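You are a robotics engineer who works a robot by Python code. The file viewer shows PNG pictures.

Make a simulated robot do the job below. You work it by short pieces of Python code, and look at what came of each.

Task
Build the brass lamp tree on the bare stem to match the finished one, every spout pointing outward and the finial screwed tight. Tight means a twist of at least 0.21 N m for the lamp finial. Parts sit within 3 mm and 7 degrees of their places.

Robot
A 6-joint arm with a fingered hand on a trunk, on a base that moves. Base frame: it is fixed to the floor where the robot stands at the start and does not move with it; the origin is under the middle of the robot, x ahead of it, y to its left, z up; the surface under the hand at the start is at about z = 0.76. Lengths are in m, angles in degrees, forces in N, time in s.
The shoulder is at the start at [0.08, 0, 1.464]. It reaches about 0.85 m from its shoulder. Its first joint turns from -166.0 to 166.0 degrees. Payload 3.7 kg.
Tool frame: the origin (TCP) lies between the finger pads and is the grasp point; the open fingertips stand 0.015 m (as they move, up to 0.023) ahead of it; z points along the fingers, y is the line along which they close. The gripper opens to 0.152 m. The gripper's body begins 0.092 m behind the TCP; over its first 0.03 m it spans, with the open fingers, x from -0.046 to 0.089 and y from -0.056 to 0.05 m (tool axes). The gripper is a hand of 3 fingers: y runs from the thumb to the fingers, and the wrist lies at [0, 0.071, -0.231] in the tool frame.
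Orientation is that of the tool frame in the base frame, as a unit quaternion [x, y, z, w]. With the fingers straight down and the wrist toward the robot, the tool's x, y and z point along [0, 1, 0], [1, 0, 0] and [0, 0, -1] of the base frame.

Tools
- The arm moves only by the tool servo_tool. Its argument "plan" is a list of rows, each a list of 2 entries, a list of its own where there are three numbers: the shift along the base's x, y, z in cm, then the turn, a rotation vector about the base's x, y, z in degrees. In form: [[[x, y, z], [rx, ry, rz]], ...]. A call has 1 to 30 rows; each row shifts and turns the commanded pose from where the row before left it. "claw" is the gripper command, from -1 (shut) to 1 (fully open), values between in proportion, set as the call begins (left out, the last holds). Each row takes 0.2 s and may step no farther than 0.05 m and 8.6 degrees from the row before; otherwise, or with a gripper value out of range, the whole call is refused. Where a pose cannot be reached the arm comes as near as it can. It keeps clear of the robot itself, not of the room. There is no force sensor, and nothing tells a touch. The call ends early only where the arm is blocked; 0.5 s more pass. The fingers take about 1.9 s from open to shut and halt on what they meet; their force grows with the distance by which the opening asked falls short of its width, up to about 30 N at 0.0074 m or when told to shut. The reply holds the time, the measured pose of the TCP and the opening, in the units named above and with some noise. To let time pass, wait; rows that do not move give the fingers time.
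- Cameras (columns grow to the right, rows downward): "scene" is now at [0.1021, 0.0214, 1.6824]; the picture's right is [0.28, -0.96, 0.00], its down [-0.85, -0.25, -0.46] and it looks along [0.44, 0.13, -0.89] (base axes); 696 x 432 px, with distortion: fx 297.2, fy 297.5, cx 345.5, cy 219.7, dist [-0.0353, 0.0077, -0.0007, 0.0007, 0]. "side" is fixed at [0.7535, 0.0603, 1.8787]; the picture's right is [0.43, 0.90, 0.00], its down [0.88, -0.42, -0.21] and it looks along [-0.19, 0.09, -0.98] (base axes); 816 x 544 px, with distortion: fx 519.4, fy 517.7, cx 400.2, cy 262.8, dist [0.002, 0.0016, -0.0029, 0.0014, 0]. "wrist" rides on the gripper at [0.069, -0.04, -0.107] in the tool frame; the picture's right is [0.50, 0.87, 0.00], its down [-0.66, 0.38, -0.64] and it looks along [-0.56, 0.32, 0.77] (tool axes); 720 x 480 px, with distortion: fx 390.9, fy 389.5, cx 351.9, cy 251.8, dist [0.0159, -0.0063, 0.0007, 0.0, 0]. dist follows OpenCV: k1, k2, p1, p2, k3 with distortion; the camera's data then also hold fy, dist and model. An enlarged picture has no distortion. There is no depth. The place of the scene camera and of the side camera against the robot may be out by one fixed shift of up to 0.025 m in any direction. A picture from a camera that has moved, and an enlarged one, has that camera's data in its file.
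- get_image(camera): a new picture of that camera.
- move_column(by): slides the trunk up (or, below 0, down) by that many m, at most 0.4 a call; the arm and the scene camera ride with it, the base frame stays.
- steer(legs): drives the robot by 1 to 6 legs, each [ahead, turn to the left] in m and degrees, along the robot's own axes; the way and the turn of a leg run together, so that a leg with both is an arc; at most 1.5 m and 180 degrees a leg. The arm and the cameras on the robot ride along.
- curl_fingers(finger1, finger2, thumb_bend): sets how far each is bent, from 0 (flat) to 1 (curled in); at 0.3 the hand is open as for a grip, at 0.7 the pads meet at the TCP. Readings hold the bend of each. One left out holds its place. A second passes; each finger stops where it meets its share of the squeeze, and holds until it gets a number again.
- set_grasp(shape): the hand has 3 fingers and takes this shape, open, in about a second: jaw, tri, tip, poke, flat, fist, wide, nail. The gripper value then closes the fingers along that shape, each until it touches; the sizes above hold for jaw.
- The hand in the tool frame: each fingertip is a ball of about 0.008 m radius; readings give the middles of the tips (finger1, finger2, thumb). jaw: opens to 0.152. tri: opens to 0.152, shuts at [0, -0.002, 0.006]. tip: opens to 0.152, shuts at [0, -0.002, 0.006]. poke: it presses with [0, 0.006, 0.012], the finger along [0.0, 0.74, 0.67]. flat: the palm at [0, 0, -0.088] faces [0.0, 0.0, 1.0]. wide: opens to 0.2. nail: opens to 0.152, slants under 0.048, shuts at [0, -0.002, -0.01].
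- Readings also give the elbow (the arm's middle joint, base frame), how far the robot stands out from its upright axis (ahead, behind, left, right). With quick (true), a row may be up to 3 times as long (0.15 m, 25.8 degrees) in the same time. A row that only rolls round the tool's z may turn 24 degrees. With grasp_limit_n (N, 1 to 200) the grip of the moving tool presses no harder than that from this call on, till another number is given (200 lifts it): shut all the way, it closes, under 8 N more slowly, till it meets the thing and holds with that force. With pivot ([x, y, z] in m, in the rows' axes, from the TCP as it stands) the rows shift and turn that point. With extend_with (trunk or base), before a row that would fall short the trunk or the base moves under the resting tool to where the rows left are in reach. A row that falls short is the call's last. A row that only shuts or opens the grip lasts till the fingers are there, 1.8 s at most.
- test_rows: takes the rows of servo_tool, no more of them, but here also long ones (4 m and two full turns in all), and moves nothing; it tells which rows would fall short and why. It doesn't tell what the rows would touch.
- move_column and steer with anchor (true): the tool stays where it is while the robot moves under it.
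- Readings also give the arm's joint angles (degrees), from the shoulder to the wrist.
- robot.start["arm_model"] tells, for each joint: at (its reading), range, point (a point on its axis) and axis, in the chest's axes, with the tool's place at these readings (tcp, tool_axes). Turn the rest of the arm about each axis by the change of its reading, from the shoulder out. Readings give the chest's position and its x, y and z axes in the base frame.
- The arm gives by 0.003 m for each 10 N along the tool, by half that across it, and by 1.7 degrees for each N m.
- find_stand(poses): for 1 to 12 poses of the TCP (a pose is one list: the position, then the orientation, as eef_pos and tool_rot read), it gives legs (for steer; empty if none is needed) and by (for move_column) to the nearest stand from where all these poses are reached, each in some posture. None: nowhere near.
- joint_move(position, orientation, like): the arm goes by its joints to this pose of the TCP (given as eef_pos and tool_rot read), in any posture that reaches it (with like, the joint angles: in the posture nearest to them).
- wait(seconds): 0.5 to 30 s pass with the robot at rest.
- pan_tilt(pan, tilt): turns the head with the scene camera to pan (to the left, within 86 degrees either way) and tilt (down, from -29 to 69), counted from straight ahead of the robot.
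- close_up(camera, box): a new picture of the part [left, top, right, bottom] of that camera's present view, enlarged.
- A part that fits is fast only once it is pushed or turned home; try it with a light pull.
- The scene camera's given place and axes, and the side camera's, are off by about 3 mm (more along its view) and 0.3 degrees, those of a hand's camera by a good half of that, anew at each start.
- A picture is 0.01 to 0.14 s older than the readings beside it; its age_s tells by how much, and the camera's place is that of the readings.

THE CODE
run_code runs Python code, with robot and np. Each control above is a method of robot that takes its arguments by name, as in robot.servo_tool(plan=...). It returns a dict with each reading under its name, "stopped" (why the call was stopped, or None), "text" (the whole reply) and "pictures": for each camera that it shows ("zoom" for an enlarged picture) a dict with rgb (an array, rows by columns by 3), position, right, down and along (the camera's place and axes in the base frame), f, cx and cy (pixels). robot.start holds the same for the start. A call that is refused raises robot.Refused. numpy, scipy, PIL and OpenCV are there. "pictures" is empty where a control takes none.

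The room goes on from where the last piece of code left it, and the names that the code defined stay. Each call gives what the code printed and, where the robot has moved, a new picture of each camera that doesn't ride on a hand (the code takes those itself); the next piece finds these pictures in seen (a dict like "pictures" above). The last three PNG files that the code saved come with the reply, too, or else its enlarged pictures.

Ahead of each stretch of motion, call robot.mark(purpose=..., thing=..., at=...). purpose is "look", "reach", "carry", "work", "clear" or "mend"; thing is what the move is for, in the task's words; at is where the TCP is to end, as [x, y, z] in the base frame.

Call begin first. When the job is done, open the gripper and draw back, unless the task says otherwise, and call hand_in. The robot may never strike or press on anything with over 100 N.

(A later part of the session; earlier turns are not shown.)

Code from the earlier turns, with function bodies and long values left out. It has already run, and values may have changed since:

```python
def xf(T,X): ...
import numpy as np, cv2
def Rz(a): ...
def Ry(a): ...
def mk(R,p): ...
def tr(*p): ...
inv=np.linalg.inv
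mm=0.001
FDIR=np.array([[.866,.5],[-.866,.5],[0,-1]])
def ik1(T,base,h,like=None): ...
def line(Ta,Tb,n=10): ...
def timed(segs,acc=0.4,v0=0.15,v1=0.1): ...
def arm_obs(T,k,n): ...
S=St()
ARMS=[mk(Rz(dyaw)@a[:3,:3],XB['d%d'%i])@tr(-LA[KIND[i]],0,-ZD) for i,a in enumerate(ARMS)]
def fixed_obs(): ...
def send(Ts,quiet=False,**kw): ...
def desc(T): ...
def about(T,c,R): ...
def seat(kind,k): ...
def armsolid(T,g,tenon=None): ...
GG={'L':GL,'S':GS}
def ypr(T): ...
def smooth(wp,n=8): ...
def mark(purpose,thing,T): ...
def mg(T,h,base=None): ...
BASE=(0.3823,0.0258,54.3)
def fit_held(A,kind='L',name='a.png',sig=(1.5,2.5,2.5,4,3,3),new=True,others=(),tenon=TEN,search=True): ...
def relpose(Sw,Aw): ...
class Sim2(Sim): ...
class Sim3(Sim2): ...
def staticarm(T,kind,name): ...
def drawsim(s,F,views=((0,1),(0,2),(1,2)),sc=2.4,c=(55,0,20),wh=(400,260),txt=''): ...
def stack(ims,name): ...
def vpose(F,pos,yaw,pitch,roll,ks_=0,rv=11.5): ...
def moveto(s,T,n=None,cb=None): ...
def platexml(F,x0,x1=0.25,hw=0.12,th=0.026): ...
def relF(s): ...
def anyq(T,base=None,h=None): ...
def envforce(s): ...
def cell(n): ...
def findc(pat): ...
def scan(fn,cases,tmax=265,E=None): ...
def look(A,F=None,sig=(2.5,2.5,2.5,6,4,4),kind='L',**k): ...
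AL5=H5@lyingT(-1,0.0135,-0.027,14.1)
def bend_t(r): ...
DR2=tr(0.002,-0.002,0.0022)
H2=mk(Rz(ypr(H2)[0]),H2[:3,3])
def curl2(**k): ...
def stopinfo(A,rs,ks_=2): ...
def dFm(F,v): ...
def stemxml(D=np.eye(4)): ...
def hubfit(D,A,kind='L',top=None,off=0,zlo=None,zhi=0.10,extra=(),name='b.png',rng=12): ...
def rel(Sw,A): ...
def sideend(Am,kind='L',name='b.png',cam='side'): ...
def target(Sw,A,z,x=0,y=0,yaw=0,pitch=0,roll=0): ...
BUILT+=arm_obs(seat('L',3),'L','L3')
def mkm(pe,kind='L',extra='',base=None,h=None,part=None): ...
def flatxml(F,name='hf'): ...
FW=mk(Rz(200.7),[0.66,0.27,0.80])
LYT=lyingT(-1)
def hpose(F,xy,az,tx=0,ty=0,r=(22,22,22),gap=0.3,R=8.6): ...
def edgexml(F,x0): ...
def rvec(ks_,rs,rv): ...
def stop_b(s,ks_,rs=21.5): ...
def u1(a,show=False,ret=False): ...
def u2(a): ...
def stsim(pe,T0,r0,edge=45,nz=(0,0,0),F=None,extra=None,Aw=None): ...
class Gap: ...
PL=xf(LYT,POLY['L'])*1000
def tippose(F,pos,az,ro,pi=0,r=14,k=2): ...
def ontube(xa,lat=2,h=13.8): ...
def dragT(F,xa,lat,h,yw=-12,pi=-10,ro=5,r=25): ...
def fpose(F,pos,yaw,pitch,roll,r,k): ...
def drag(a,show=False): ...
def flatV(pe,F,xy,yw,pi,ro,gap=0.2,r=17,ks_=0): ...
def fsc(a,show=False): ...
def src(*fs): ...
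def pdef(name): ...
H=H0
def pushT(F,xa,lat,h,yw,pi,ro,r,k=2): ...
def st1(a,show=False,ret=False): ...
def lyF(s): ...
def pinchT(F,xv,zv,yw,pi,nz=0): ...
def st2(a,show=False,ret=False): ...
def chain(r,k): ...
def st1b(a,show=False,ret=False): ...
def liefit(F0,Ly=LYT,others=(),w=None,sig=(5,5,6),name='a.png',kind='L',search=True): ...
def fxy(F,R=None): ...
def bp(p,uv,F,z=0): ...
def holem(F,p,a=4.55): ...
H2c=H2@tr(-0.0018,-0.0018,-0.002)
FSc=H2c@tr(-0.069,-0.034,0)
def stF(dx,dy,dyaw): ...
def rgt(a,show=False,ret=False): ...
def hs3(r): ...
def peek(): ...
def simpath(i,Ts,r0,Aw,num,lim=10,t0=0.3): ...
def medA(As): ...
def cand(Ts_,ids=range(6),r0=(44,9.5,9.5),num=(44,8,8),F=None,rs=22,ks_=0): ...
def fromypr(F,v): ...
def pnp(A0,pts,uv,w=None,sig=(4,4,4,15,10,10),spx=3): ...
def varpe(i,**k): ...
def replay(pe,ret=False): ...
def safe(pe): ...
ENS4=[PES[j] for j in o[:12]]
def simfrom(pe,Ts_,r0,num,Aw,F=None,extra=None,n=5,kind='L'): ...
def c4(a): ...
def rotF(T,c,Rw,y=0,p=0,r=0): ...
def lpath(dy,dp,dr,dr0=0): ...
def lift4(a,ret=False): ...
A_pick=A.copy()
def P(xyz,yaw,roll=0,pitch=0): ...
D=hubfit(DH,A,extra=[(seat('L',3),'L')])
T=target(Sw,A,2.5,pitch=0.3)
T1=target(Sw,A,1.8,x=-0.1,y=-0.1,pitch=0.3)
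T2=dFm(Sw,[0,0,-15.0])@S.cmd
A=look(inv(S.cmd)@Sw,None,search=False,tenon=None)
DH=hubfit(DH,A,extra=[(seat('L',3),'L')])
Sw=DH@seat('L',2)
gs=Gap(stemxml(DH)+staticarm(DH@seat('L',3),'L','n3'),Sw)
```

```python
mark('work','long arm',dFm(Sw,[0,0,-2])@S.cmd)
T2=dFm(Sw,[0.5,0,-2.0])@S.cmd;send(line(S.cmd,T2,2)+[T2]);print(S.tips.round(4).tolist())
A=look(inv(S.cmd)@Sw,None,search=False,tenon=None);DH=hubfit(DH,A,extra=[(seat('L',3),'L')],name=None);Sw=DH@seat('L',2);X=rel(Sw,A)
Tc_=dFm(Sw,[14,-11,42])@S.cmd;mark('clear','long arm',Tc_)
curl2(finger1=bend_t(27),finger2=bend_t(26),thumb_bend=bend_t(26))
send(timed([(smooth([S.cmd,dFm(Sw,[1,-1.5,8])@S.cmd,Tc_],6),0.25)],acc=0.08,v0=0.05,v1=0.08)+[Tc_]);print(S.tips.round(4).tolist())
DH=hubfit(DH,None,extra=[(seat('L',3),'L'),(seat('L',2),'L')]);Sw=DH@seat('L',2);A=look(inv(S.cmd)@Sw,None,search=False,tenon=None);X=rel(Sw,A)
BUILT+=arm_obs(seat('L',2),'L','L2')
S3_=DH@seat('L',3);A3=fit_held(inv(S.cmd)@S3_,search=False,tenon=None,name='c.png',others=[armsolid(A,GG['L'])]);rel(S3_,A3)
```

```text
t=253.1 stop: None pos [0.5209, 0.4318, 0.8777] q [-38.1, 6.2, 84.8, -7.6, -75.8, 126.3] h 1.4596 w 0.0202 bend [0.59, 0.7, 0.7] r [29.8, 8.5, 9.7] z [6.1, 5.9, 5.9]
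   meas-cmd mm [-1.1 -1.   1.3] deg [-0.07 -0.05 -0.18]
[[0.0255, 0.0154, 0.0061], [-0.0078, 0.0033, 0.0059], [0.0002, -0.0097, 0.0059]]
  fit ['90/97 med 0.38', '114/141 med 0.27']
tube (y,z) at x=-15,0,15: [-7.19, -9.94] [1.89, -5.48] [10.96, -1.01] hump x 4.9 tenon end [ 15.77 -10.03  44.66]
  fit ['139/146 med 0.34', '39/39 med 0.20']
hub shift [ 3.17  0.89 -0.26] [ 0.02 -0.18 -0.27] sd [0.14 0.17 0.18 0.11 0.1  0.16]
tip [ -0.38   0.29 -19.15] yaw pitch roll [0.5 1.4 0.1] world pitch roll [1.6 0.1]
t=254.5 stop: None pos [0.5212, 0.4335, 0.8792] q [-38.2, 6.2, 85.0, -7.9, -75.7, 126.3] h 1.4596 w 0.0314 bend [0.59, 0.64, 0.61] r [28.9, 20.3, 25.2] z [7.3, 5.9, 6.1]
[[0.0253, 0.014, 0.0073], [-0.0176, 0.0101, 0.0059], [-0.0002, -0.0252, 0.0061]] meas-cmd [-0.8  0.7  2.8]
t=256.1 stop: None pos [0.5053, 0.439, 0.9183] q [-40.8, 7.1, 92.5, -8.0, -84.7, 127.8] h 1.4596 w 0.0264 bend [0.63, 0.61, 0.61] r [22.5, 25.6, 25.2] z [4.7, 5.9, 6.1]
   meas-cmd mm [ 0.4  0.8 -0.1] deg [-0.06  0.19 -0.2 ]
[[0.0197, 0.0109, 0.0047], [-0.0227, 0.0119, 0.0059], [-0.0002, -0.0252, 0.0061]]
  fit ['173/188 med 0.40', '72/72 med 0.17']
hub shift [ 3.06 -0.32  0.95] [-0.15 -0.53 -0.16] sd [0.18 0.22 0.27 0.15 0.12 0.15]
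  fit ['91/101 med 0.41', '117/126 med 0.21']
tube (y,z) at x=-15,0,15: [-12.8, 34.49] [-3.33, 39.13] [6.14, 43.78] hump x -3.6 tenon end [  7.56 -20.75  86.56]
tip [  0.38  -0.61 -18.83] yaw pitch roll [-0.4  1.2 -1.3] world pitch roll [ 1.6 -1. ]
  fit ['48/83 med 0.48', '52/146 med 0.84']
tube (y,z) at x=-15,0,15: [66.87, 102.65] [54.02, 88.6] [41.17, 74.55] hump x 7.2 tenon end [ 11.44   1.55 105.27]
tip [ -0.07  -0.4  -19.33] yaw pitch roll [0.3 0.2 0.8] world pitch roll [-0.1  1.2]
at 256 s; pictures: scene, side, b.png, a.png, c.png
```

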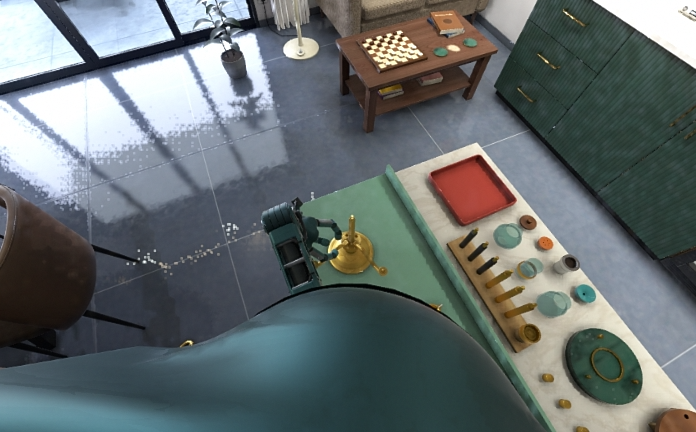

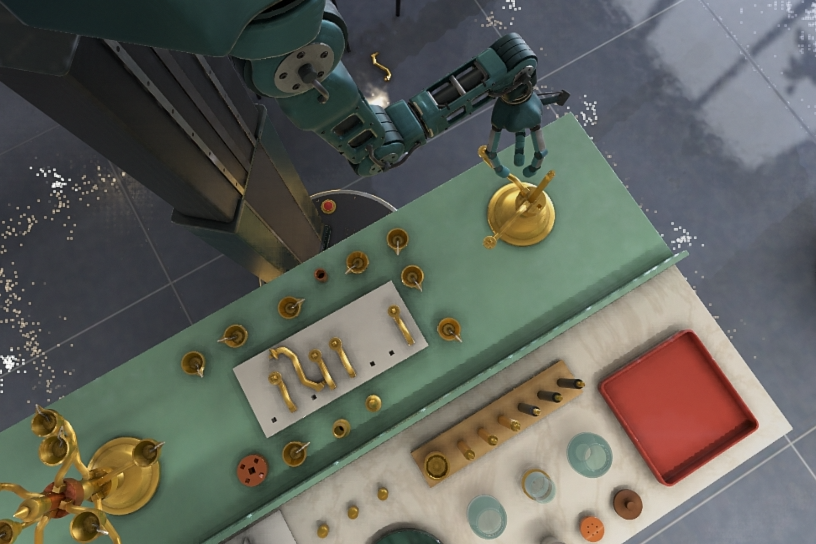

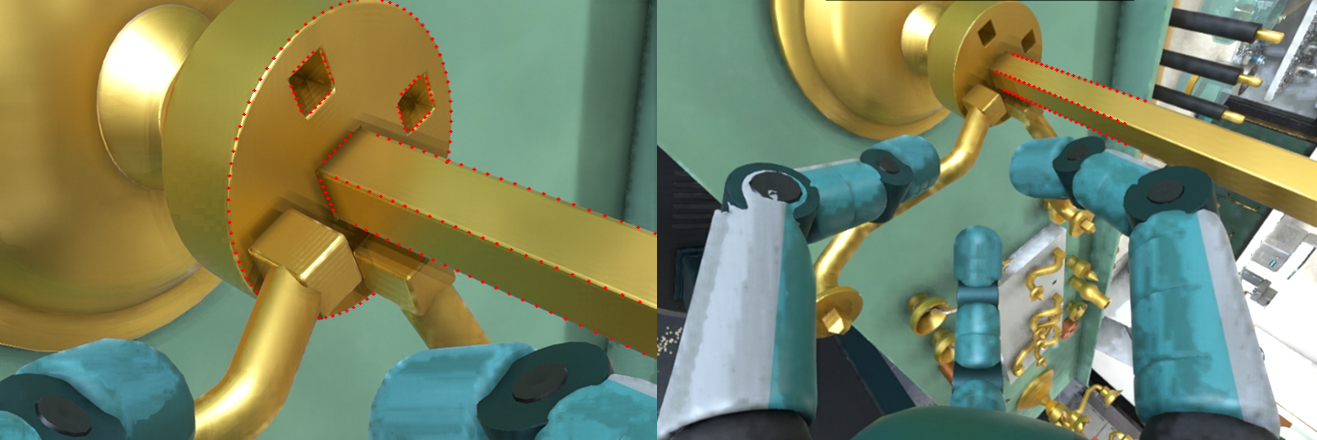

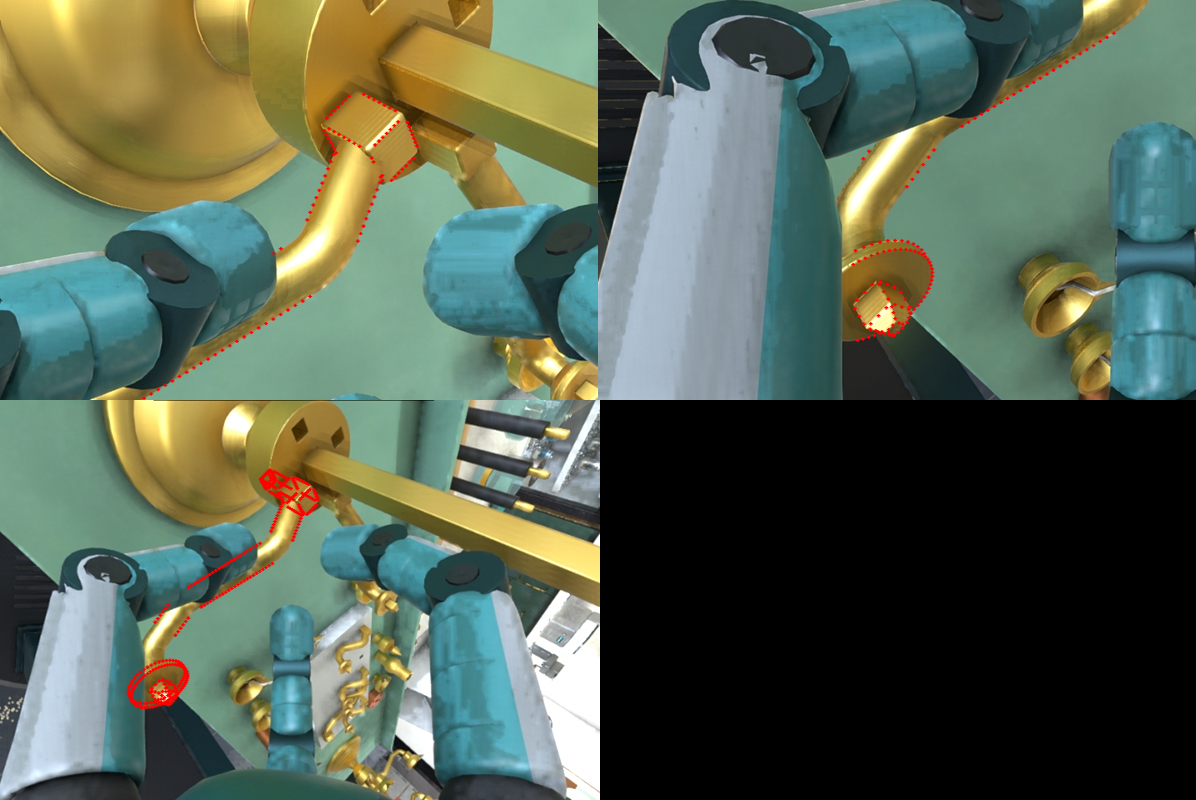

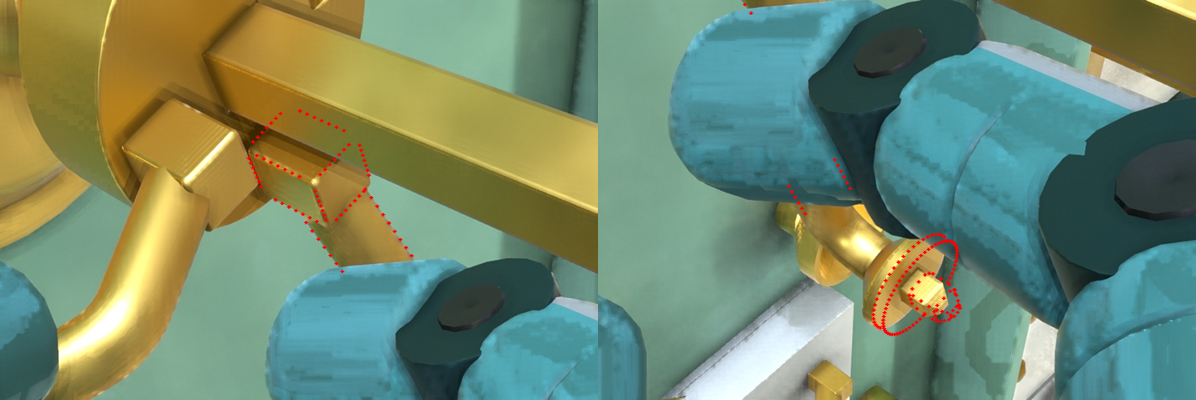

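```python
SH=H2c@inv(H2)@DR2;print((xf(SH,ARMS[2][:3,3])[0]-ARMS[2][:3,3])*1000)
F5=SH@AL5@inv(LYT);F5=mk(Rz(ypr(F5)[0]),np.r_[F5[:2,3],H2c[2,3]]);print(fxy(F5,H2c),ypr(inv(H2c)@SH@AL5))
for az in(105,225,345):
  for tx,ty in((0,0),(0,10),(10,0),(-10,0),(0,20)):
    print(az,tx,ty,[[mg(tr(0,0,dz)@hpose(F,(100,10),az,tx,ty,r=(15,15,15)),h_) for F,dz in((F5,0),(F5,0.06),(FSc,0.06),(FSc,0))] for h_ in(1.46,1.479,1.40)])
```

```text
[ 3.6701 -0.0788  0.2   ]
[ 11.1 110.4   0.   14. ] [ 14.   -1.8 -84.1]
105 0 0 [[8, 5, 34, 44], [10, 6, 37, 48], [5, 3, 24, 34]]
105 0 10 [[-6, -6, 41, 52], [-4, -7, 46, 54], [-6, -4, 28, 41]]
105 10 0 [[25, 16, 29, 38], [30, 18, 32, 41], [16, 10, 21, 29]]
105 -10 0 [[0, 0, 36, 48], [0, 0, 40, 52], [0, 0, 24, 36]]
105 0 20 [[16, 5, 32, 41], [21, 8, 34, 46], [5, -1, 25, 32]]
225 0 0 [[16, 4, 32, 42], [21, 8, 35, 46], [4, -5, 22, 32]]
225 0 10 [[14, 3, 36, 45], [18, 6, 39, 48], [3, -6, 27, 36]]
225 10 0 [[22, 11, 40, 51], [26, 14, 43, 55], [11, 0, 28, 40]]
225 -10 0 [[14, 0, 24, 34], [7, 4, 27, 37], [0, -10, 16, 24]]
225 0 20 [[11, 1, 38, 45], [16, 4, 41, 48], [1, -7, 30, 38]]
345 0 0 [[11, -2, -14, 0], [16, 1, -10, 5], [-2, -13, -27, -14]]
345 0 10 [[14, 1, -9, 4], [19, 5, -4, 9], [1, -10, -22, -9]]
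345 10 0 [[13, 1, -13, 0], [17, 4, -9, 5], [1, -9, -26, -13]]
345 -10 0 [[11, -4, -16, 0], [4, 0, -11, 4], [-4, -16, -29, -16]]
345 0 20 [[19, 6, -1, 12], [23, 10, 3, 16], [6, -6, -14, -1]]
at 256 s; pictures: none, as the robot has not moved
```

```python
X5=edgexml(H2c,-0.024)+''.join(staticarm(SH@ARMS[j],'S','n%d'%j) for j in(3,4,6,0))
def hk(a,show=False,ret=False):
    pe,(x,y,az,tx,ty,lim,rn),nz=a;T0=hpose(F5,(x+nz,y-nz),az,tx,ty,r=(15,15,15),R=8.6 if pe[1]['ball'] else 10.8,gap=0.3+abs(nz));m=mkm(pe,extra=X5)
    s=Sim3(m,anyq(T0),[23,23,23],Aw=F5@tr(0,0,0.0002)@LYT).setup(pe[1]['cfg']);s.Tc=T0;s.F=F5;I=[];rec=lambda t:I.append(drawsim(s,F5,c=(70,10,35),sc=1.9,txt=t+' %s'%relF(s))) if show else None
    s.step(0.06);s.curl([rn]*3,0.8,lim);rec('closed');A0=s.A();Fm=[0];cb=lambda i,s:Fm.append(envforce(s))
    moveto(s,dFm(H2c,[0,14,1])@s.Tc,4,cb);rec('shift');moveto(s,tr(0,0,0.055)@s.Tc,8,cb);s.step(0.3);rec('up');r_=relF(s);A1=s.A();rr=(s.tips()[:,:2]*FDIR).sum(1);hd=lambda:np.linalg.norm(xf(s.A(),[0.1,0,0.015])[0])<0.05;h1_=hd()
    for v in([0.02,0,0],[0,0.02,0],[-0.02,-0.02,0]): moveto(s,tr(*v)@s.Tc,3)
    s.step(1.0);d=np.abs(relpose(A1,s.A())[3:]).max();rec('moved')
    if show: stack(I,'a.png')
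    if ret: return s
    return np.r_[h1_,hd(),d<3,abs(r_[4])<12,r_[3:],rr,s.fn(),d]
cs=[(x,y,az,tx,0,lim,8) for (x,y,az) in((98,9,100),(104,11,125),(84,7,85),(90,7,95)) for tx in(0,10) for lim in(15,30)]
scan(hk,cs,E=ENS4[:4]+ENS4[9:11])
```

```text
(98, 9, 100, 0, 0, 15, 8) ok [0, 0, 6, 6] med 
(98, 9, 100, 0, 0, 30, 8) ok [0, 0, 6, 6] med 
(98, 9, 100, 10, 0, 15, 8) ok [0, 0, 6, 5] med 
(98, 9, 100, 10, 0, 30, 8) ok [0, 0, 6, 5] med 
(104, 11, 125, 0, 0, 15, 8) ok [0, 0, 6, 6] med 
(104, 11, 125, 0, 0, 30, 8) ok [0, 0, 6, 6] med 
(104, 11, 125, 10, 0, 15, 8) ok [0, 0, 6, 6] med 
(104, 11, 125, 10, 0, 30, 8) ok [0, 0, 6, 6] med 
(84, 7, 85, 0, 0, 15, 8) ok [0, 0, 6, 6] med 
(84, 7, 85, 0, 0, 30, 8) ok [0, 0, 6, 6] med 
(84, 7, 85, 10, 0, 15, 8) ok [0, 0, 6, 6] med 
(84, 7, 85, 10, 0, 30, 8) ok [0, 0, 6, 6] med 
(90, 7, 95, 0, 0, 15, 8) ok [0, 0, 6, 6] med 
(90, 7, 95, 0, 0, 30, 8) ok [0, 0, 6, 6] med 
(90, 7, 95, 10, 0, 15, 8) ok [0, 0, 6, 6] med 
(90, 7, 95, 10, 0, 30, 8) ok [0, 0, 6, 6] med
at 256 s; pictures: none, as the robot has not moved
```

```python
print(hk((ENS4[0],(98,9,100,0,0,15,8),0),show=True).round(1))
```

```text
[  0.    0.    1.    1.  -17.2  -2.2 -84.7   8.    8.2  10.1   4.6   4.4   9.1   0. ]
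at 256 s; pictures: a.png
```

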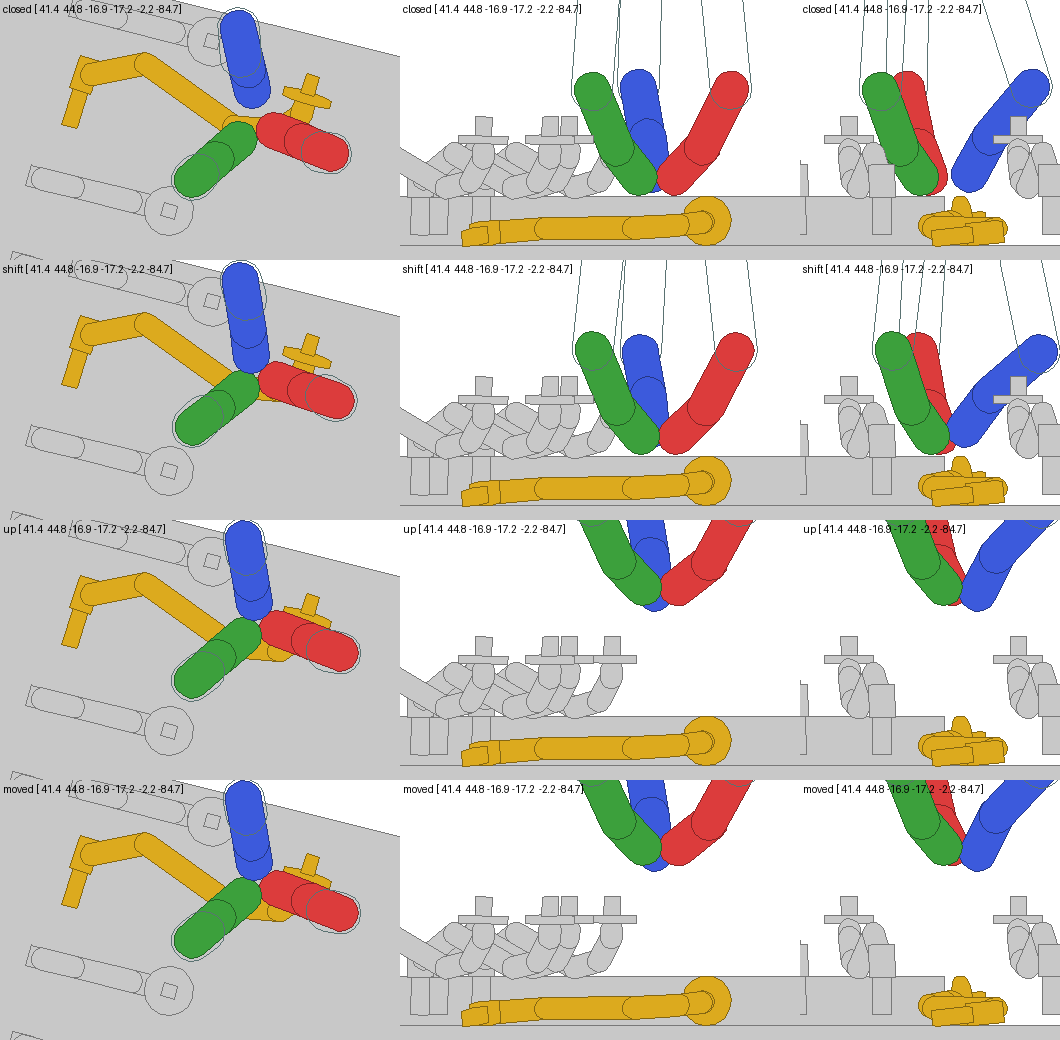

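```python
rk=[o for o in fixed_obs() if o[0]=='rack'][0];print(fxy(SH@rk[2],H2c),rk[3])
X5=platexml(H2c@tr(0,0.07,0),-0.024,0.127,0.195).replace('conaffinity="3"','conaffinity="11"')+''.join(staticarm(SH@ARMS[j],'S','n%d'%j) for j in(3,4,6,0))
scan(hk,cs,E=ENS4[:4]+ENS4[9:11])
```

```text
[ 55.2  68.8 -13.6 179.9] [0.08   0.1895 0.0132]
(98, 9, 100, 0, 0, 15, 8) ok [5, 5, 2, 3] med [-0.4, -14.5, -141.2, 8.9, 8.7, 19.2, 6.9, 4.8, 11.7, 3.9]
(98, 9, 100, 0, 0, 30, 8) ok [6, 6, 2, 5] med [-1.6, -6.2, -135.0, 10.4, 6.0, 15.4, 12.2, 9.9, 22.0, 4.3]
(98, 9, 100, 10, 0, 15, 8) ok [0, 0, 6, 6] med 
(98, 9, 100, 10, 0, 30, 8) ok [1, 1, 5, 6] med [-1.4, 4.1, -73.2, 8.5, 9.2, 10.8, 8.9, 7.5, 12.6, 3.5]
(104, 11, 125, 0, 0, 15, 8) ok [0, 0, 6, 6] med 
(104, 11, 125, 0, 0, 30, 8) ok [0, 0, 6, 6] med 
(104, 11, 125, 10, 0, 15, 8) ok [6, 5, 3, 2] med [0.4, -23.2, -78.6, 12.1, 8.7, 12.2, 12.4, 9.2, 14.9, 3.4]
(104, 11, 125, 10, 0, 30, 8) ok [6, 6, 4, 0] med [4.7, -27.0, -113.5, 6.1, 9.4, 12.2, 15.2, 16.4, 21.5, 1.5]
(84, 7, 85, 0, 0, 15, 8) ok [0, 0, 6, 6] med 
(84, 7, 85, 0, 0, 30, 8) ok [4, 4, 4, 4] med [-12.6, -13.9, -144.4, 5.4, 10.7, 13.6, 17.6, 13.1, 22.8, 2.9]
(84, 7, 85, 10, 0, 15, 8) ok [5, 4, 4, 2] med [0.9, -22.5, -108.9, 11.4, 10.8, 11.1, 10.7, 9.4, 11.7, 2.8]
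(84, 7, 85, 10, 0, 30, 8) ok [3, 3, 5, 6] med [-0.1, -1.1, -108.8, 12.2, 10.4, 11.7, 20.8, 13.5, 18.5, 2.9]
(90, 7, 95, 0, 0, 15, 8) ok [0, 0, 6, 6] med 
(90, 7, 95, 0, 0, 30, 8) ok [6, 6, 5, 3] med [5.5, -13.4, -144.2, 8.8, 7.0, 13.0, 7.7, 13.4, 24.4, 1.6]
(90, 7, 95, 10, 0, 15, 8) ok [1, 1, 6, 6] med [6.9, -7.0, -88.1, 10.4, 15.2, 10.4, 9.5, 10.1, 11.0, 0.4]
(90, 7, 95, 10, 0, 30, 8) ok [4, 4, 6, 5] med [-4.4, 8.2, -70.1, 9.7, 9.0, 11.3, 9.0, 11.3, 15.7, 0.5]
at 256 s; pictures: none, as the robot has not moved
```

```python
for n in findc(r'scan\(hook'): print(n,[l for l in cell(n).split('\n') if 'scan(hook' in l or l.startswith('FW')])
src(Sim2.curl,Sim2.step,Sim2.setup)
print(desc(FW))
```

```text
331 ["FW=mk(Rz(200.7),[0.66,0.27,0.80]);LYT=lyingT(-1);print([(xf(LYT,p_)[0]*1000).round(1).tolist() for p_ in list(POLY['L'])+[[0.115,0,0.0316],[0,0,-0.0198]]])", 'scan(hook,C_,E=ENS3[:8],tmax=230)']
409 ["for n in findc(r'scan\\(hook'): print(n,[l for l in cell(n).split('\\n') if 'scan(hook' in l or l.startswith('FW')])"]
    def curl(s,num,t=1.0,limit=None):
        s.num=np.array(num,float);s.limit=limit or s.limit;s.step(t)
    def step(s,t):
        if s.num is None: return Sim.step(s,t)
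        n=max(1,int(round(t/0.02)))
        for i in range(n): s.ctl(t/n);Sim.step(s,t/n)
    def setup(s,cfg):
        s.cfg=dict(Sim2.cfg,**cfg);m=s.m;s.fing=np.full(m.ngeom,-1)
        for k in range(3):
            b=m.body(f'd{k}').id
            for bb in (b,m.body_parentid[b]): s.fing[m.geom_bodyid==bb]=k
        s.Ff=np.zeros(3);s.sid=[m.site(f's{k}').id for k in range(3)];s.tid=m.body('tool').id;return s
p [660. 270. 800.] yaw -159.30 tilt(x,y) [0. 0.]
at 256 s; pictures: none, as the robot has not moved
```

```python
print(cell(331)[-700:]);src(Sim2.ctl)
print(hk((ENS4[0],(104,11,125,10,0,15,8),0),show=True).round(1))
```

```text
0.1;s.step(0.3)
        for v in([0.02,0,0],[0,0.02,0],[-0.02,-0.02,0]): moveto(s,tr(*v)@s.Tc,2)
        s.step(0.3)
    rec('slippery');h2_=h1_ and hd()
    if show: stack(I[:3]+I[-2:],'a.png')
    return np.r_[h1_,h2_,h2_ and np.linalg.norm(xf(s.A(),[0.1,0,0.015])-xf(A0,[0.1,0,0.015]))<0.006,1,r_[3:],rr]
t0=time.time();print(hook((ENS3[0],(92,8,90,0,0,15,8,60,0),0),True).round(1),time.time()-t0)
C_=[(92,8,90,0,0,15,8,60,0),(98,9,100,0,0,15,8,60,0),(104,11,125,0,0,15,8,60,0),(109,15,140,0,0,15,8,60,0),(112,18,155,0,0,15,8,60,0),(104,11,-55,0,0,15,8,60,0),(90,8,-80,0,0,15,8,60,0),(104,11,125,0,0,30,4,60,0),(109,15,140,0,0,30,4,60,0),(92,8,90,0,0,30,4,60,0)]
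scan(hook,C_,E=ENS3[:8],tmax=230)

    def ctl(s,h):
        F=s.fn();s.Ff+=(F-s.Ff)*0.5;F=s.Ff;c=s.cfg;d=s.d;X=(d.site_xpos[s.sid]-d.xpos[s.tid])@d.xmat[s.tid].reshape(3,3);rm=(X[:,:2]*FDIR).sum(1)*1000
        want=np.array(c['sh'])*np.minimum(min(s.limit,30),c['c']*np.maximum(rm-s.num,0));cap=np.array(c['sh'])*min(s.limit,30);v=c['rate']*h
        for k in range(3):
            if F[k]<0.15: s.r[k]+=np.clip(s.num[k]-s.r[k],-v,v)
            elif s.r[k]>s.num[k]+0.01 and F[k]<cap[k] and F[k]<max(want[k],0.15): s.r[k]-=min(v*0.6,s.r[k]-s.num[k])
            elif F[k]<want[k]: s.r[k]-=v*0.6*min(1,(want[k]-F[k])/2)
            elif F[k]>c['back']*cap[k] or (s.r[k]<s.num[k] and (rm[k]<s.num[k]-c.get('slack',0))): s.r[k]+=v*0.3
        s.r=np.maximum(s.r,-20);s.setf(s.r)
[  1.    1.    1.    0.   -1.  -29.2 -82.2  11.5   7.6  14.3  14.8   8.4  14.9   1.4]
at 256 s; pictures: a.png
```

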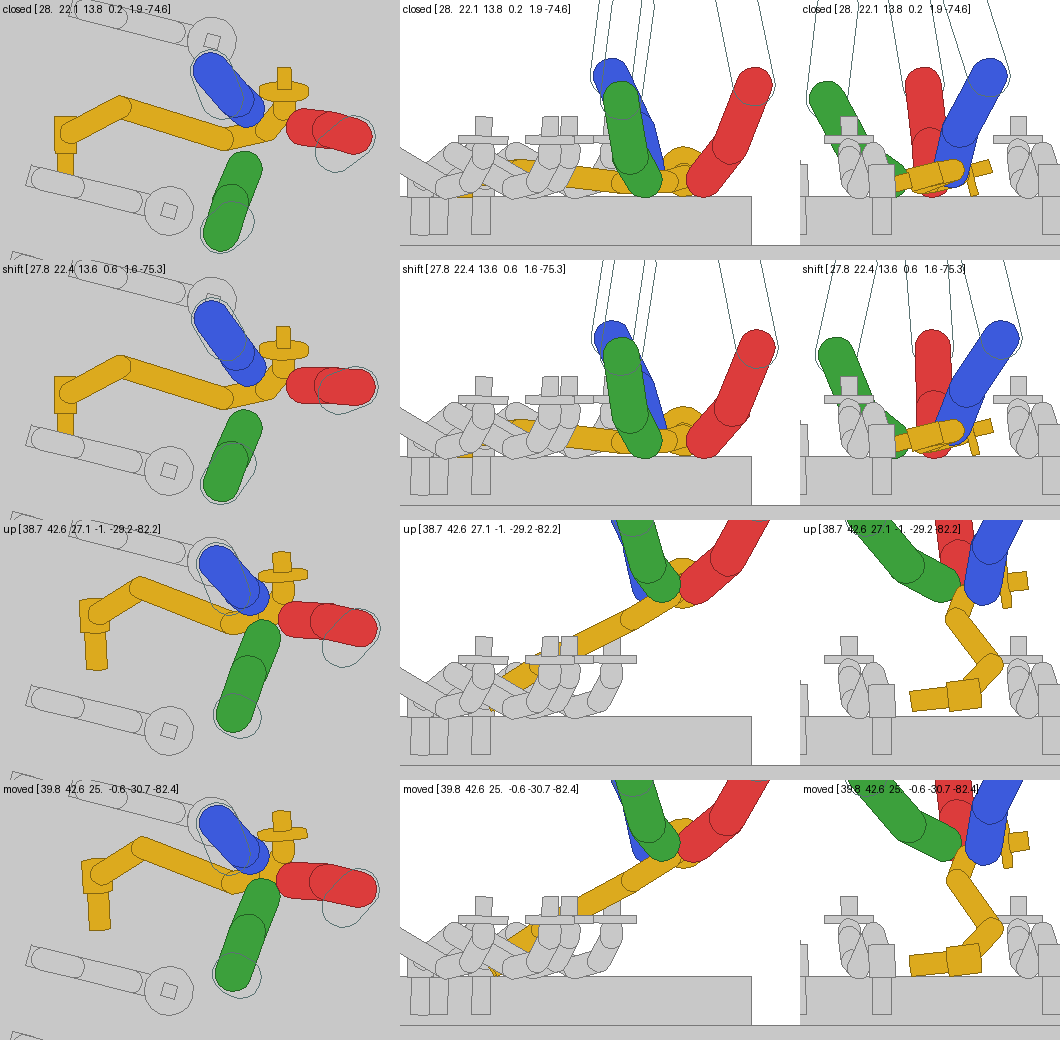

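```python
FW=mk(Rz(184),[0.79,0.046,0.785])
def hook2(a,show=False,ret=False):
    pe,(x,y,az,tx,ty,lim,rn,dx,rot),nz=a;T0=hpose(FW,(x+nz,y-nz),az,tx,ty,r=(16,16,16),R=8.6 if pe[1]['ball'] else 10.8,gap=0.5+abs(nz));m=mkm(pe,extra=flatxml(FW))
    s=Sim3(m,anyq(T0),[21,21,21],Aw=FW@tr(0,0,0.0002)@LYT).setup(pe[1]['cfg']);s.Tc=T0;s.F=FW;I=[];rec=lambda t:I.append(drawsim(s,FW,c=(70,10,max(35,(s.Tc[2,3]-FW[2,3])*1000-25)),sc=1.7,txt=t+' %s'%relF(s))) if show else None
    s.step(0.06);s.curl([rn]*3,1.4,lim);rec('closed');c=xf(T0,[0,0,0.006])[0]
    for u in(0.25,0.6,1.0):
        T=dFm(FW,[-dx*u*u,0,135*u])@about(T0,c,FW[:3,:3]@Ry(-rot*u)@FW[:3,:3].T);moveto(s,T,6);rec('u%.1f'%u)
    s.step(0.2);hd=lambda:np.linalg.norm(xf(s.A(),[0.1,0,0.015])[0])<0.05;h1_=hd();A0=s.A();r_=relF(s);rr=(s.tips()[:,:2]*FDIR).sum(1)
    if ret: return s
    if h1_:
        m.geom_friction[s.fing>=0,0]=0.15;m.geom_friction[:,0]=np.minimum(m.geom_friction[:,0],0.15);s.step(0.3)
        for v in([0.02,0,0],[0,0.02,0],[-0.02,-0.02,0]): moveto(s,tr(*v)@s.Tc,2)
        s.step(0.3)
    rec('slippery');h2_=h1_ and hd()
    if show: stack(I[:2]+I[-2:],'a.png')
    return np.r_[h1_,h2_,h2_ and np.linalg.norm(xf(s.A(),[0.1,0,0.015])-xf(A0,[0.1,0,0.015]))<0.006,abs(r_[4])<15,r_[3:],rr]
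ENS5=ENS4[:3]+ENS4[9:11]+[varpe(i,mu=1.1,mum=0.5) for i in(2,5,7)]
print([(e['ball'],e['cfg']['scoop']) for p,e in ENS5])
scan(hook2,[(98,9,100,0,0,15,8,60,0),(104,11,125,0,0,15,8,60,0),(104,11,125,0,0,30,8,60,0),(98,9,110,0,10,15,8,60,0),(92,8,90,0,0,15,8,60,0),(92,8,90,0,0,10,13,30,0),(60,17,72,0,0,15,8,0,0),(60,17,72,0,0,10,14,0,0),(60,9,252,0,0,15,8,0,0),(83,10,88,0,0,15,8,30,0),(83,10,88,0,0,12,13,30,0)],E=ENS5)
print(hook2((ENS5[0],(104,11,125,0,0,15,8,60,0),0),True).round(1))
```

```text
[(0, 2.0), (0, 2.0), (0, 2.0), (1, 1.7), (1, 1.0), (0, 1.7), (1, 0), (0, 0.5)]
(98, 9, 100, 0, 0, 15, 8, 60, 0) ok [8, 4, 0, 6] med [5.5, -11.4, -126.6, 8.6, 7.6, 16.2]
(104, 11, 125, 0, 0, 15, 8, 60, 0) ok [8, 8, 3, 3] med [12.6, -18.4, -134.6, 8.9, 8.2, 14.8]
(104, 11, 125, 0, 0, 30, 8, 60, 0) ok [8, 8, 0, 3] med [14.6, -21.5, -133.5, 8.6, 8.1, 12.9]
(98, 9, 110, 0, 10, 15, 8, 60, 0) ok [8, 0, 0, 7] med [3.8, 0.5, -94.0, 13.3, 6.0, 15.1]
(92, 8, 90, 0, 0, 15, 8, 60, 0) ok [8, 6, 0, 6] med [1.1, -10.0, -106.0, 8.3, 13.1, 15.2]
(92, 8, 90, 0, 0, 10, 13, 30, 0) ok [8, 7, 2, 7] med [-0.8, -8.6, -102.0, 12.8, 13.6, 14.8]
(60, 17, 72, 0, 0, 15, 8, 0, 0) ok [8, 4, 3, 8] med [-0.9, 6.0, -123.2, 8.4, 8.1, 16.9]
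(60, 17, 72, 0, 0, 10, 14, 0, 0) ok [8, 3, 3, 8] med [1.0, 0.9, -93.4, 13.2, 13.9, 15.9]
(60, 9, 252, 0, 0, 15, 8, 0, 0) ok [8, 3, 3, 8] med [-1.5, -8.0, -64.7, 8.1, 8.6, 16.2]
(83, 10, 88, 0, 0, 15, 8, 30, 0) ok [8, 5, 2, 8] med [3.0, -2.3, -96.2, 11.6, 9.9, 15.3]
(83, 10, 88, 0, 0, 12, 13, 30, 0) ok [8, 4, 1, 8] med [4.8, -6.4, -96.2, 13.4, 13.6, 14.6]
[   1.     1.     0.     0.    20.8  -19.8 -138.6    9.7    7.7   17.8]
at 256 s; pictures: a.png
```

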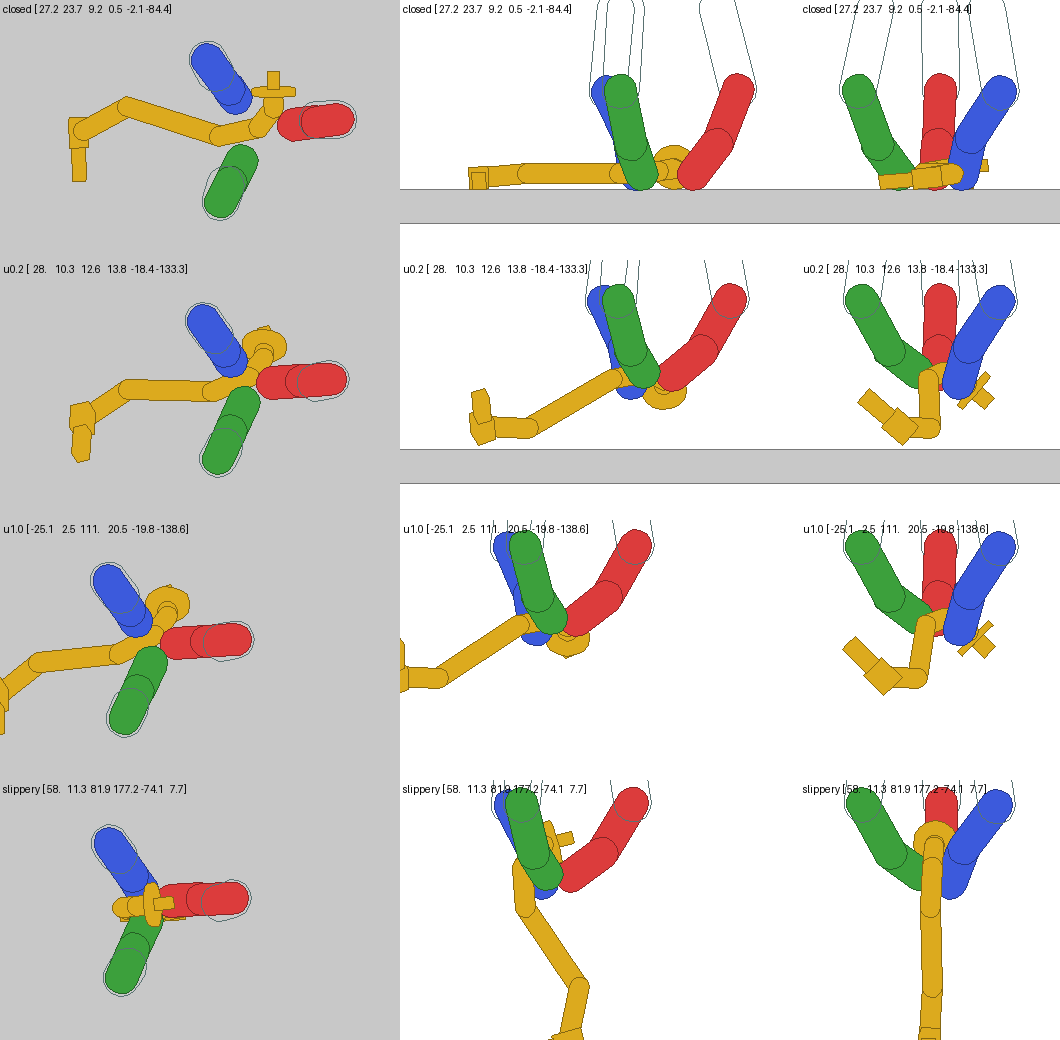

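```python
X5=platexml(H2c@tr(0,0.07,0),-0.024,0.135,0.19).replace('conaffinity="3"','conaffinity="11"')+''.join(staticarm(SH@ARMS[j],'S','n%d'%j) for j in(3,4,6,0))
g5=Gap(X5,F5@LYT)
def hk(a,show=False,ret=False):
    pe,(x,y,az,tx,ty,lim,rn),nz=a;T0=hpose(F5,(x+nz,y-nz),az,tx,ty,r=(17,17,17),R=8.6 if pe[1]['ball'] else 10.8,gap=0.8+abs(nz));m=mkm(pe,extra=X5)
    s=Sim3(m,anyq(T0),[22,22,22],Aw=F5@tr(0,0,0.0002)@LYT).setup(pe[1]['cfg']);s.Tc=T0;s.F=F5;I=[];rec=lambda t:I.append(drawsim(s,F5,c=(70,10,35),sc=1.9,txt=t+' %s'%relF(s))) if show else None
    s.step(0.06);s.curl([rn]*3,1.3,lim);rec('closed');Fm=[0];cb=lambda i,s:Fm.append(envforce(s));c=xf(T0,[0,0,0.006])[0]
    moveto(s,tr(0,0,0.004)@about(T0,c,Rz(-14)),5,cb);rec('shift');moveto(s,tr(0,0,0.052)@s.Tc,8,cb);s.step(0.2);rec('up');r_=relF(s);A1=s.A();rr=(s.tips()[:,:2]*FDIR).sum(1);hd=lambda:np.linalg.norm(xf(s.A(),[0.1,0,0.015])[0])<0.05;h1_=hd()
    if ret: return s
    low=(xf(inv(F5)@s.bT('part'),[[0,0,-0.02],[0,0,0.017],[0.0287,0,0.0236]])[:,2].min()*1000-6);m.geom_friction[:,0]=np.minimum(m.geom_friction[:,0],0.45)
    for v in([0.02,0,0],[0,0.02,0],[-0.02,-0.02,0]): moveto(s,tr(*v)@s.Tc,2)
    s.step(0.3);d=np.abs(relpose(A1,s.A())[3:]).max();rec('moved')
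    if show: stack(I,'a.png')
    return np.r_[h1_,hd(),d<5,low>35,r_[3:],rr,low,d,max(Fm)]
cs=[(92,8,90,0,0,10,13),(92,9,90,5,0,10,13),(92,9,90,10,0,10,13),(92,9,90,5,0,15,13),(92,9,90,5,0,15,11),(96,10,100,5,0,12,12),(96,10,100,5,5,12,12),(89,9,88,5,5,12,13),(89,9,88,5,-5,12,13),(100,11,110,5,0,12,12)]
for c in cs:
    T=hpose(F5,c[:2],*c[2:5],r=(17,17,17),R=8.6,gap=1);print(c,g5(T,[22,22,22],('n4','n6','part'),Aw=F5@LYT),mg(T,H),mg(tr(0,0,0.056)@about(T,T[:3,3],Rz(-14)),H))
scan(hk,cs,E=ENS5)
```

```text
(92, 8, 90, 0, 0, 10, 13) {'part': -3.0, 'n4': -3.5, 'n6': -3.7} 37 47
(92, 9, 90, 5, 0, 10, 13) {'part': -4.1, 'n4': -4.8, 'n6': -1.6} 44 49
(92, 9, 90, 10, 0, 10, 13) {'part': -4.3, 'n4': -7.2, 'n6': 1.0} 54 49
(92, 9, 90, 5, 0, 15, 13) {'part': -4.1, 'n4': -4.8, 'n6': -1.6} 44 49
(92, 9, 90, 5, 0, 15, 11) {'part': -4.1, 'n4': -4.8, 'n6': -1.6} 44 49
(96, 10, 100, 5, 0, 12, 12) {'part': -3.8, 'n4': -7.5, 'n6': -3.3} 26 40
(96, 10, 100, 5, 5, 12, 12) {'part': -3.8, 'n4': -5.0, 'n6': -1.4} 18 39
(89, 9, 88, 5, 5, 12, 13) {'part': -3.6, 'n4': -2.5, 'n6': -1.1} 43 47
(89, 9, 88, 5, -5, 12, 13) {'part': -3.8, 'n4': -2.5, 'n6': -3.4} 51 44
(100, 11, 110, 5, 0, 12, 12) {'part': -2.8, 'n4': -3.4, 'n6': -4.1} 4 25
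(92, 8, 90, 0, 0, 10, 13) ok [8, 5, 3, 8] med [-16.5, -7.0, -90.4, 13.1, 13.1, 15.0, 48.7, 10.1, 7.1]
(92, 9, 90, 5, 0, 10, 13) ok [8, 2, 1, 8] med [-16.7, 1.0, -84.4, 13.2, 13.9, 14.4, 52.0, 8.7, 1.7]
(92, 9, 90, 10, 0, 10, 13) ok [0, 0, 8, 0] med 
(92, 9, 90, 5, 0, 15, 13) ok [8, 2, 0, 8] med [-16.4, 3.0, -73.6, 12.9, 13.5, 14.5, 53.4, 13.7, 0.0]
(92, 9, 90, 5, 0, 15, 11) ok [8, 3, 1, 8] med [-16.4, 2.0, -83.4, 11.4, 14.0, 13.7, 53.6, 11.7, 7.0]
(96, 10, 100, 5, 0, 12, 12) ok [6, 1, 2, 5] med [-9.0, -7.6, -97.7, 10.2, 14.6, 16.3, 43.3, 14.3, 14.3]
(96, 10, 100, 5, 5, 12, 12) ok [7, 0, 2, 7] med [-7.7, -4.9, -84.8, 10.6, 11.4, 15.5, 45.9, 13.8, 2.1]
(89, 9, 88, 5, 5, 12, 13) ok [7, 1, 2, 7] med [-14.1, -6.4, -85.1, 12.0, 12.8, 13.7, 46.4, 7.1, 8.8]
(89, 9, 88, 5, -5, 12, 13) ok [8, 1, 0, 8] med [-17.5, 0.6, -81.6, 13.2, 12.5, 14.0, 54.1, 8.2, 3.8]
(100, 11, 110, 5, 0, 12, 12) ok [7, 1, 3, 6] med [-22.3, -7.8, -88.4, 12.4, 12.5, 14.0, 42.5, 8.1, 12.1]
at 256 s; pictures: none, as the robot has not moved
```

```python
def upinch(F,xv,zv,yw,pi,ro=0,nz=0): return vpose(F,[xv+nz,np.interp(xv,PL[:,0],PL[:,1])+nz,zv],yw,pi,ro,0)
def pull5(a,show=False,ret=False):
    pe,(xv,yw,pi,lim,rn,dyaw,dx,dy),nz=a;T0=upinch(F5,xv,11.3,yw,pi,0,nz);m=mkm(pe,extra=X5);r0=[44,20,20]
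    s=Sim3(m,anyq(T0),r0,Aw=F5@tr(0,0,0.0002)@LYT).setup(pe[1]['cfg']);s.Tc=T0;s.F=H5c;I=[];rec=lambda t:I.append(drawsim(s,H5c,c=(80,0,25),sc=1.8,txt=t+' %s'%relF(s))) if show else None
    s.step(0.06);rec('open');s.curl([44,rn,rn],1.0,lim);rec('closed');Fm=[0];cb=lambda i,s:Fm.append(envforce(s));c=xf(T0,[0,0,0.006])[0];c=xf(F5,[xv*mm,0.008,0])[0]
    T1=dFm(H5c,[3,dy,0])@about(T0,c,Rz(dyaw));moveto(s,T1,6,cb);rec('yaw');r1=relF(s);moveto(s,dFm(H5c,[dx,0,0])@T1,8,cb);s.step(0.1);s.curl(r0,0.7,lim);rec('out');r=relF(s)
    if show: stack(I,'a.png')
    if ret: return s
    return np.r_[r[0]>65,max(Fm)<1,abs(r[3])<10,1,r1[:2],r1[3],r,max(Fm)]
H5c=SH@ARMS[5];H5c=mk(Rz(ypr(H2c)[0]),np.r_[H5c[:2,3],H2c[2,3]]);print(fxy(F5,H5c))
for xv,yw,pi in((86,5,5),(88,10,5),(90,12,5),(88,10,0),(75,-18,5),(78,-10,5)): T=upinch(F5,xv,11.3,yw,pi);print(xv,yw,pi,g5(T,[44,20,20],('n4','n6','part'),Aw=F5@LYT),[mg(t,H) for t in(T,dFm(H5c,[40,0,0])@about(T,T[:3,3],Rz(-18)))],ik1(T,BASE,H,S.q).round(0))
print(pull5((ENS5[0],(88,10,5,8,12,-18,35,0),0),True).round(1))
```

```text
[ 10.6 -27.6   0.   14. ]
86 5 5 {'part': 0.1, 'n4': 13.8, 'n6': 3.2} [3, 1] [ 101.   17.   56.   -3. -111.  -11.]
88 10 5 {'part': 0.7, 'n4': 11.0, 'n6': 1.4} [4, 0] [ 100.   17.   56.   -5. -111.  -16.]
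90 12 5 {'part': -0.1, 'n4': 10.7, 'n6': 1.7} [4, 0] [ 100.   17.   57.   -7. -111.  -18.]
88 10 0 {'part': 1.6, 'n4': 8.9, 'n6': 0.1} [3, 0] [  97.   19.   53.   -7. -111.  -11.]
75 -18 5 {'part': -8.0, 'n4': 3.1, 'n6': 7.9} [5, 4] [ 103.   18.   56.   11. -110.   10.]
78 -10 5 {'part': -6.9, 'n4': 9.5, 'n6': 5.8} [4, 2] [ 102.   18.   56.    6. -111.    3.]
[  1.    0.    1.    1.   35.   11.5   3.4  71.7  17.2   5.9  -3.    1.8 -97.1   5.8]
at 256 s; pictures: a.png
```

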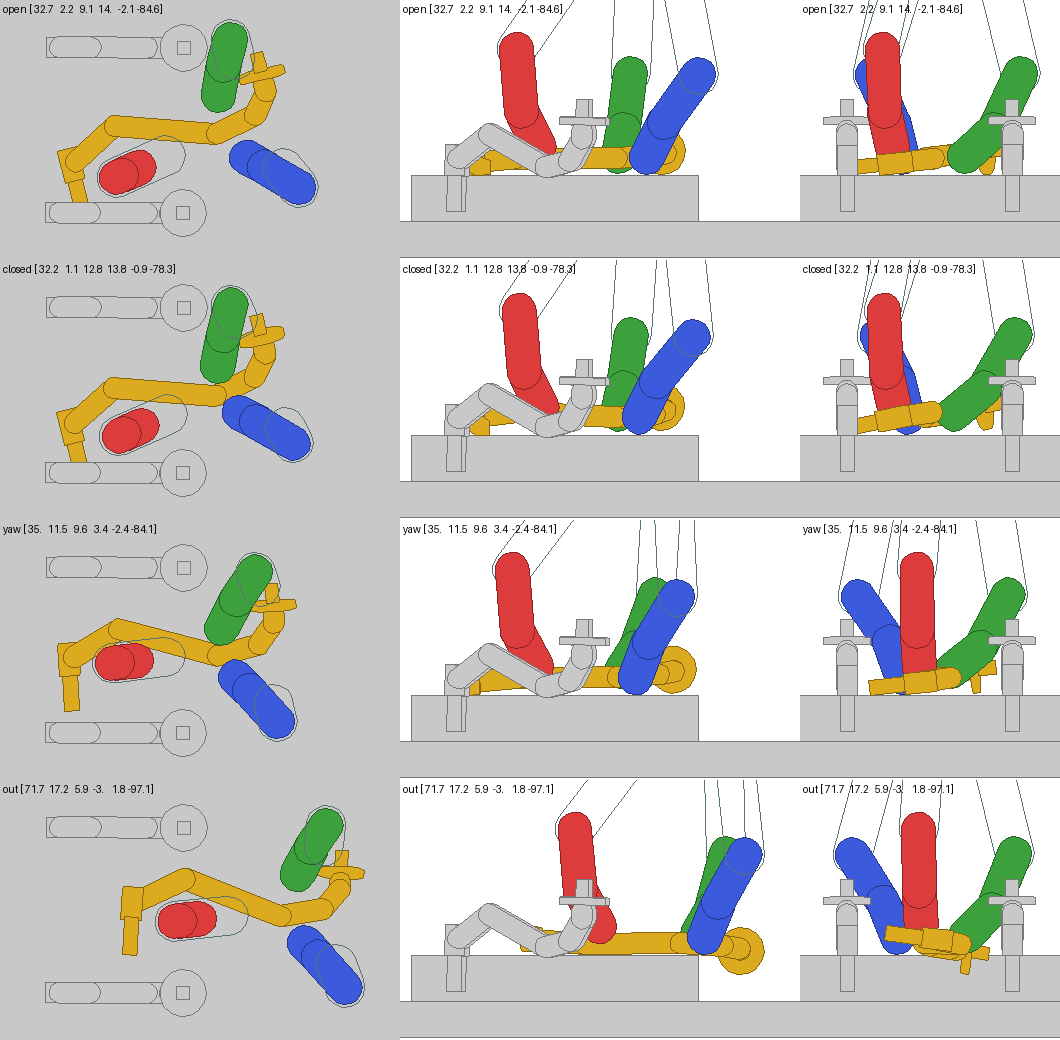

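```python
def cg5(a,show=False,ret=False):
    pe,(x,y,az,tx,ty,lim,rn),nz=a;T0=hpose(H5c,(x+nz,y-nz),az,tx,ty,r=(19,19,19),R=8.6 if pe[1]['ball'] else 10.8,gap=0.8+abs(nz));m=mkm(pe,extra=X5);r0=[23,23,31]
    s=Sim3(m,anyq(T0),r0,Aw=F5@tr(0,0,0.0002)@LYT).setup(pe[1]['cfg']);s.Tc=T0;s.F=H5c;I=[];rec=lambda t:I.append(drawsim(s,H5c,c=(70,0,35),sc=1.8,txt=t+' %s'%relF(s))) if show else None
    s.step(0.06);rec('open');s.curl([rn]*3,1.6,lim);rec('closed');r1=relF(s);Fm=[envforce(s)];cb=lambda i,s:Fm.append(envforce(s))
    moveto(s,tr(0,0,0.052)@s.Tc,8,cb);s.step(0.2);rec('up');r_=relF(s);A1=s.A();rr=(s.tips()[:,:2]*FDIR).sum(1);hd=lambda:np.linalg.norm(xf(s.A(),[0.06,0,0.013])[0])<0.03;h1_=hd()
    if ret: return s
    tz=xf(A1,[[0.045,0,0.018],[0.075,0,0.008]])[:,2]*1000-s.tips()[:,2].mean();m.geom_friction[:,0]=np.minimum(m.geom_friction[:,0],0.45)
    for v in([0.02,0,0],[0,0.02,0],[-0.02,-0.02,0]): moveto(s,tr(*v)@s.Tc,2)
    s.step(0.3);d=np.abs(relpose(A1,s.A())[3:]).max();rec('moved')
    if show: stack(I,'a.png')
    return np.r_[h1_,hd(),d<5,max(Fm)<1,r1[:2],r1[3],r_[3:],rr,tz,d]
for az in(250,10,130):
  for tx,ty in((0,0),(5,0),(0,5),(-5,0)):
    T=hpose(H5c,(66,12),az,tx,ty,r=(19,19,19),R=8.6,gap=1);T2=hpose(FSc,(60,17),az+2,tx,ty,r=(19,19,19),R=8.6,gap=1);print(az,tx,ty,g5(T,np.roll([23,23,31],{250:0,10:1,130:2}[az]),('n4','n6','part'),Aw=F5@LYT),[[mg(tr(0,0,dz)@t,h_) for t in(T,T2) for dz in(0,0.052)] for h_ in(1.46,1.479)])
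print(cg5((ENS5[0],(66,12,250,0,0,10,14),0),True).round(1))
```

```text
250 0 0 {'part': -2.8, 'n4': 3.5, 'n6': -5.3} [[17, 5, 28, 18], [18, 9, 32, 22]]
250 5 0 {'part': -1.2, 'n4': 1.9, 'n6': -2.1} [[19, 7, 31, 21], [23, 11, 35, 24]]
250 0 5 {'part': -2.9, 'n4': 2.6, 'n6': -2.5} [[16, 5, 29, 20], [21, 9, 33, 23]]
250 -5 0 {'part': -3.8, 'n4': 6.0, 'n6': -6.6} [[16, 3, 25, 16], [3, 7, 29, 19]]
10 0 0 {'part': 0.5, 'n4': 2.0, 'n6': -5.3} [[16, 4, 6, -7], [16, 8, 12, -2]]
10 5 0 {'part': 0.6, 'n4': 1.2, 'n6': -2.2} [[15, 4, 5, -7], [20, 8, 11, -3]]
10 0 5 {'part': 0.1, 'n4': 0.5, 'n6': -2.6} [[17, 5, 7, -5], [22, 9, 12, 0]]
10 -5 0 {'part': 0.7, 'n4': 3.2, 'n6': -6.7} [[16, 3, 6, -7], [8, 7, 12, -2]]
130 0 0 {'part': -3.0, 'n4': 2.2, 'n6': -1.6} [[-4, -4, 47, 40], [-3, -4, 50, 42]]
130 5 0 {'part': -1.3, 'n4': 1.3, 'n6': -0.3} [[3, 0, 53, 45], [4, 0, 57, 48]]
130 0 5 {'part': -3.1, 'n4': 0.7, 'n6': -0.4} [[-4, -6, 50, 42], [-3, -6, 54, 45]]
130 -5 0 {'part': -3.9, 'n4': 3.4, 'n6': -2.2} [[-6, -7, 40, 34], [-6, -7, 42, 36]]
[   1.     0.     0.     0.    31.7    3.3   15.5   -3.9    1.4 -109.3   12.9   13.4   15.6    7.5    4.9   24.5]
at 256 s; pictures: a.png
```

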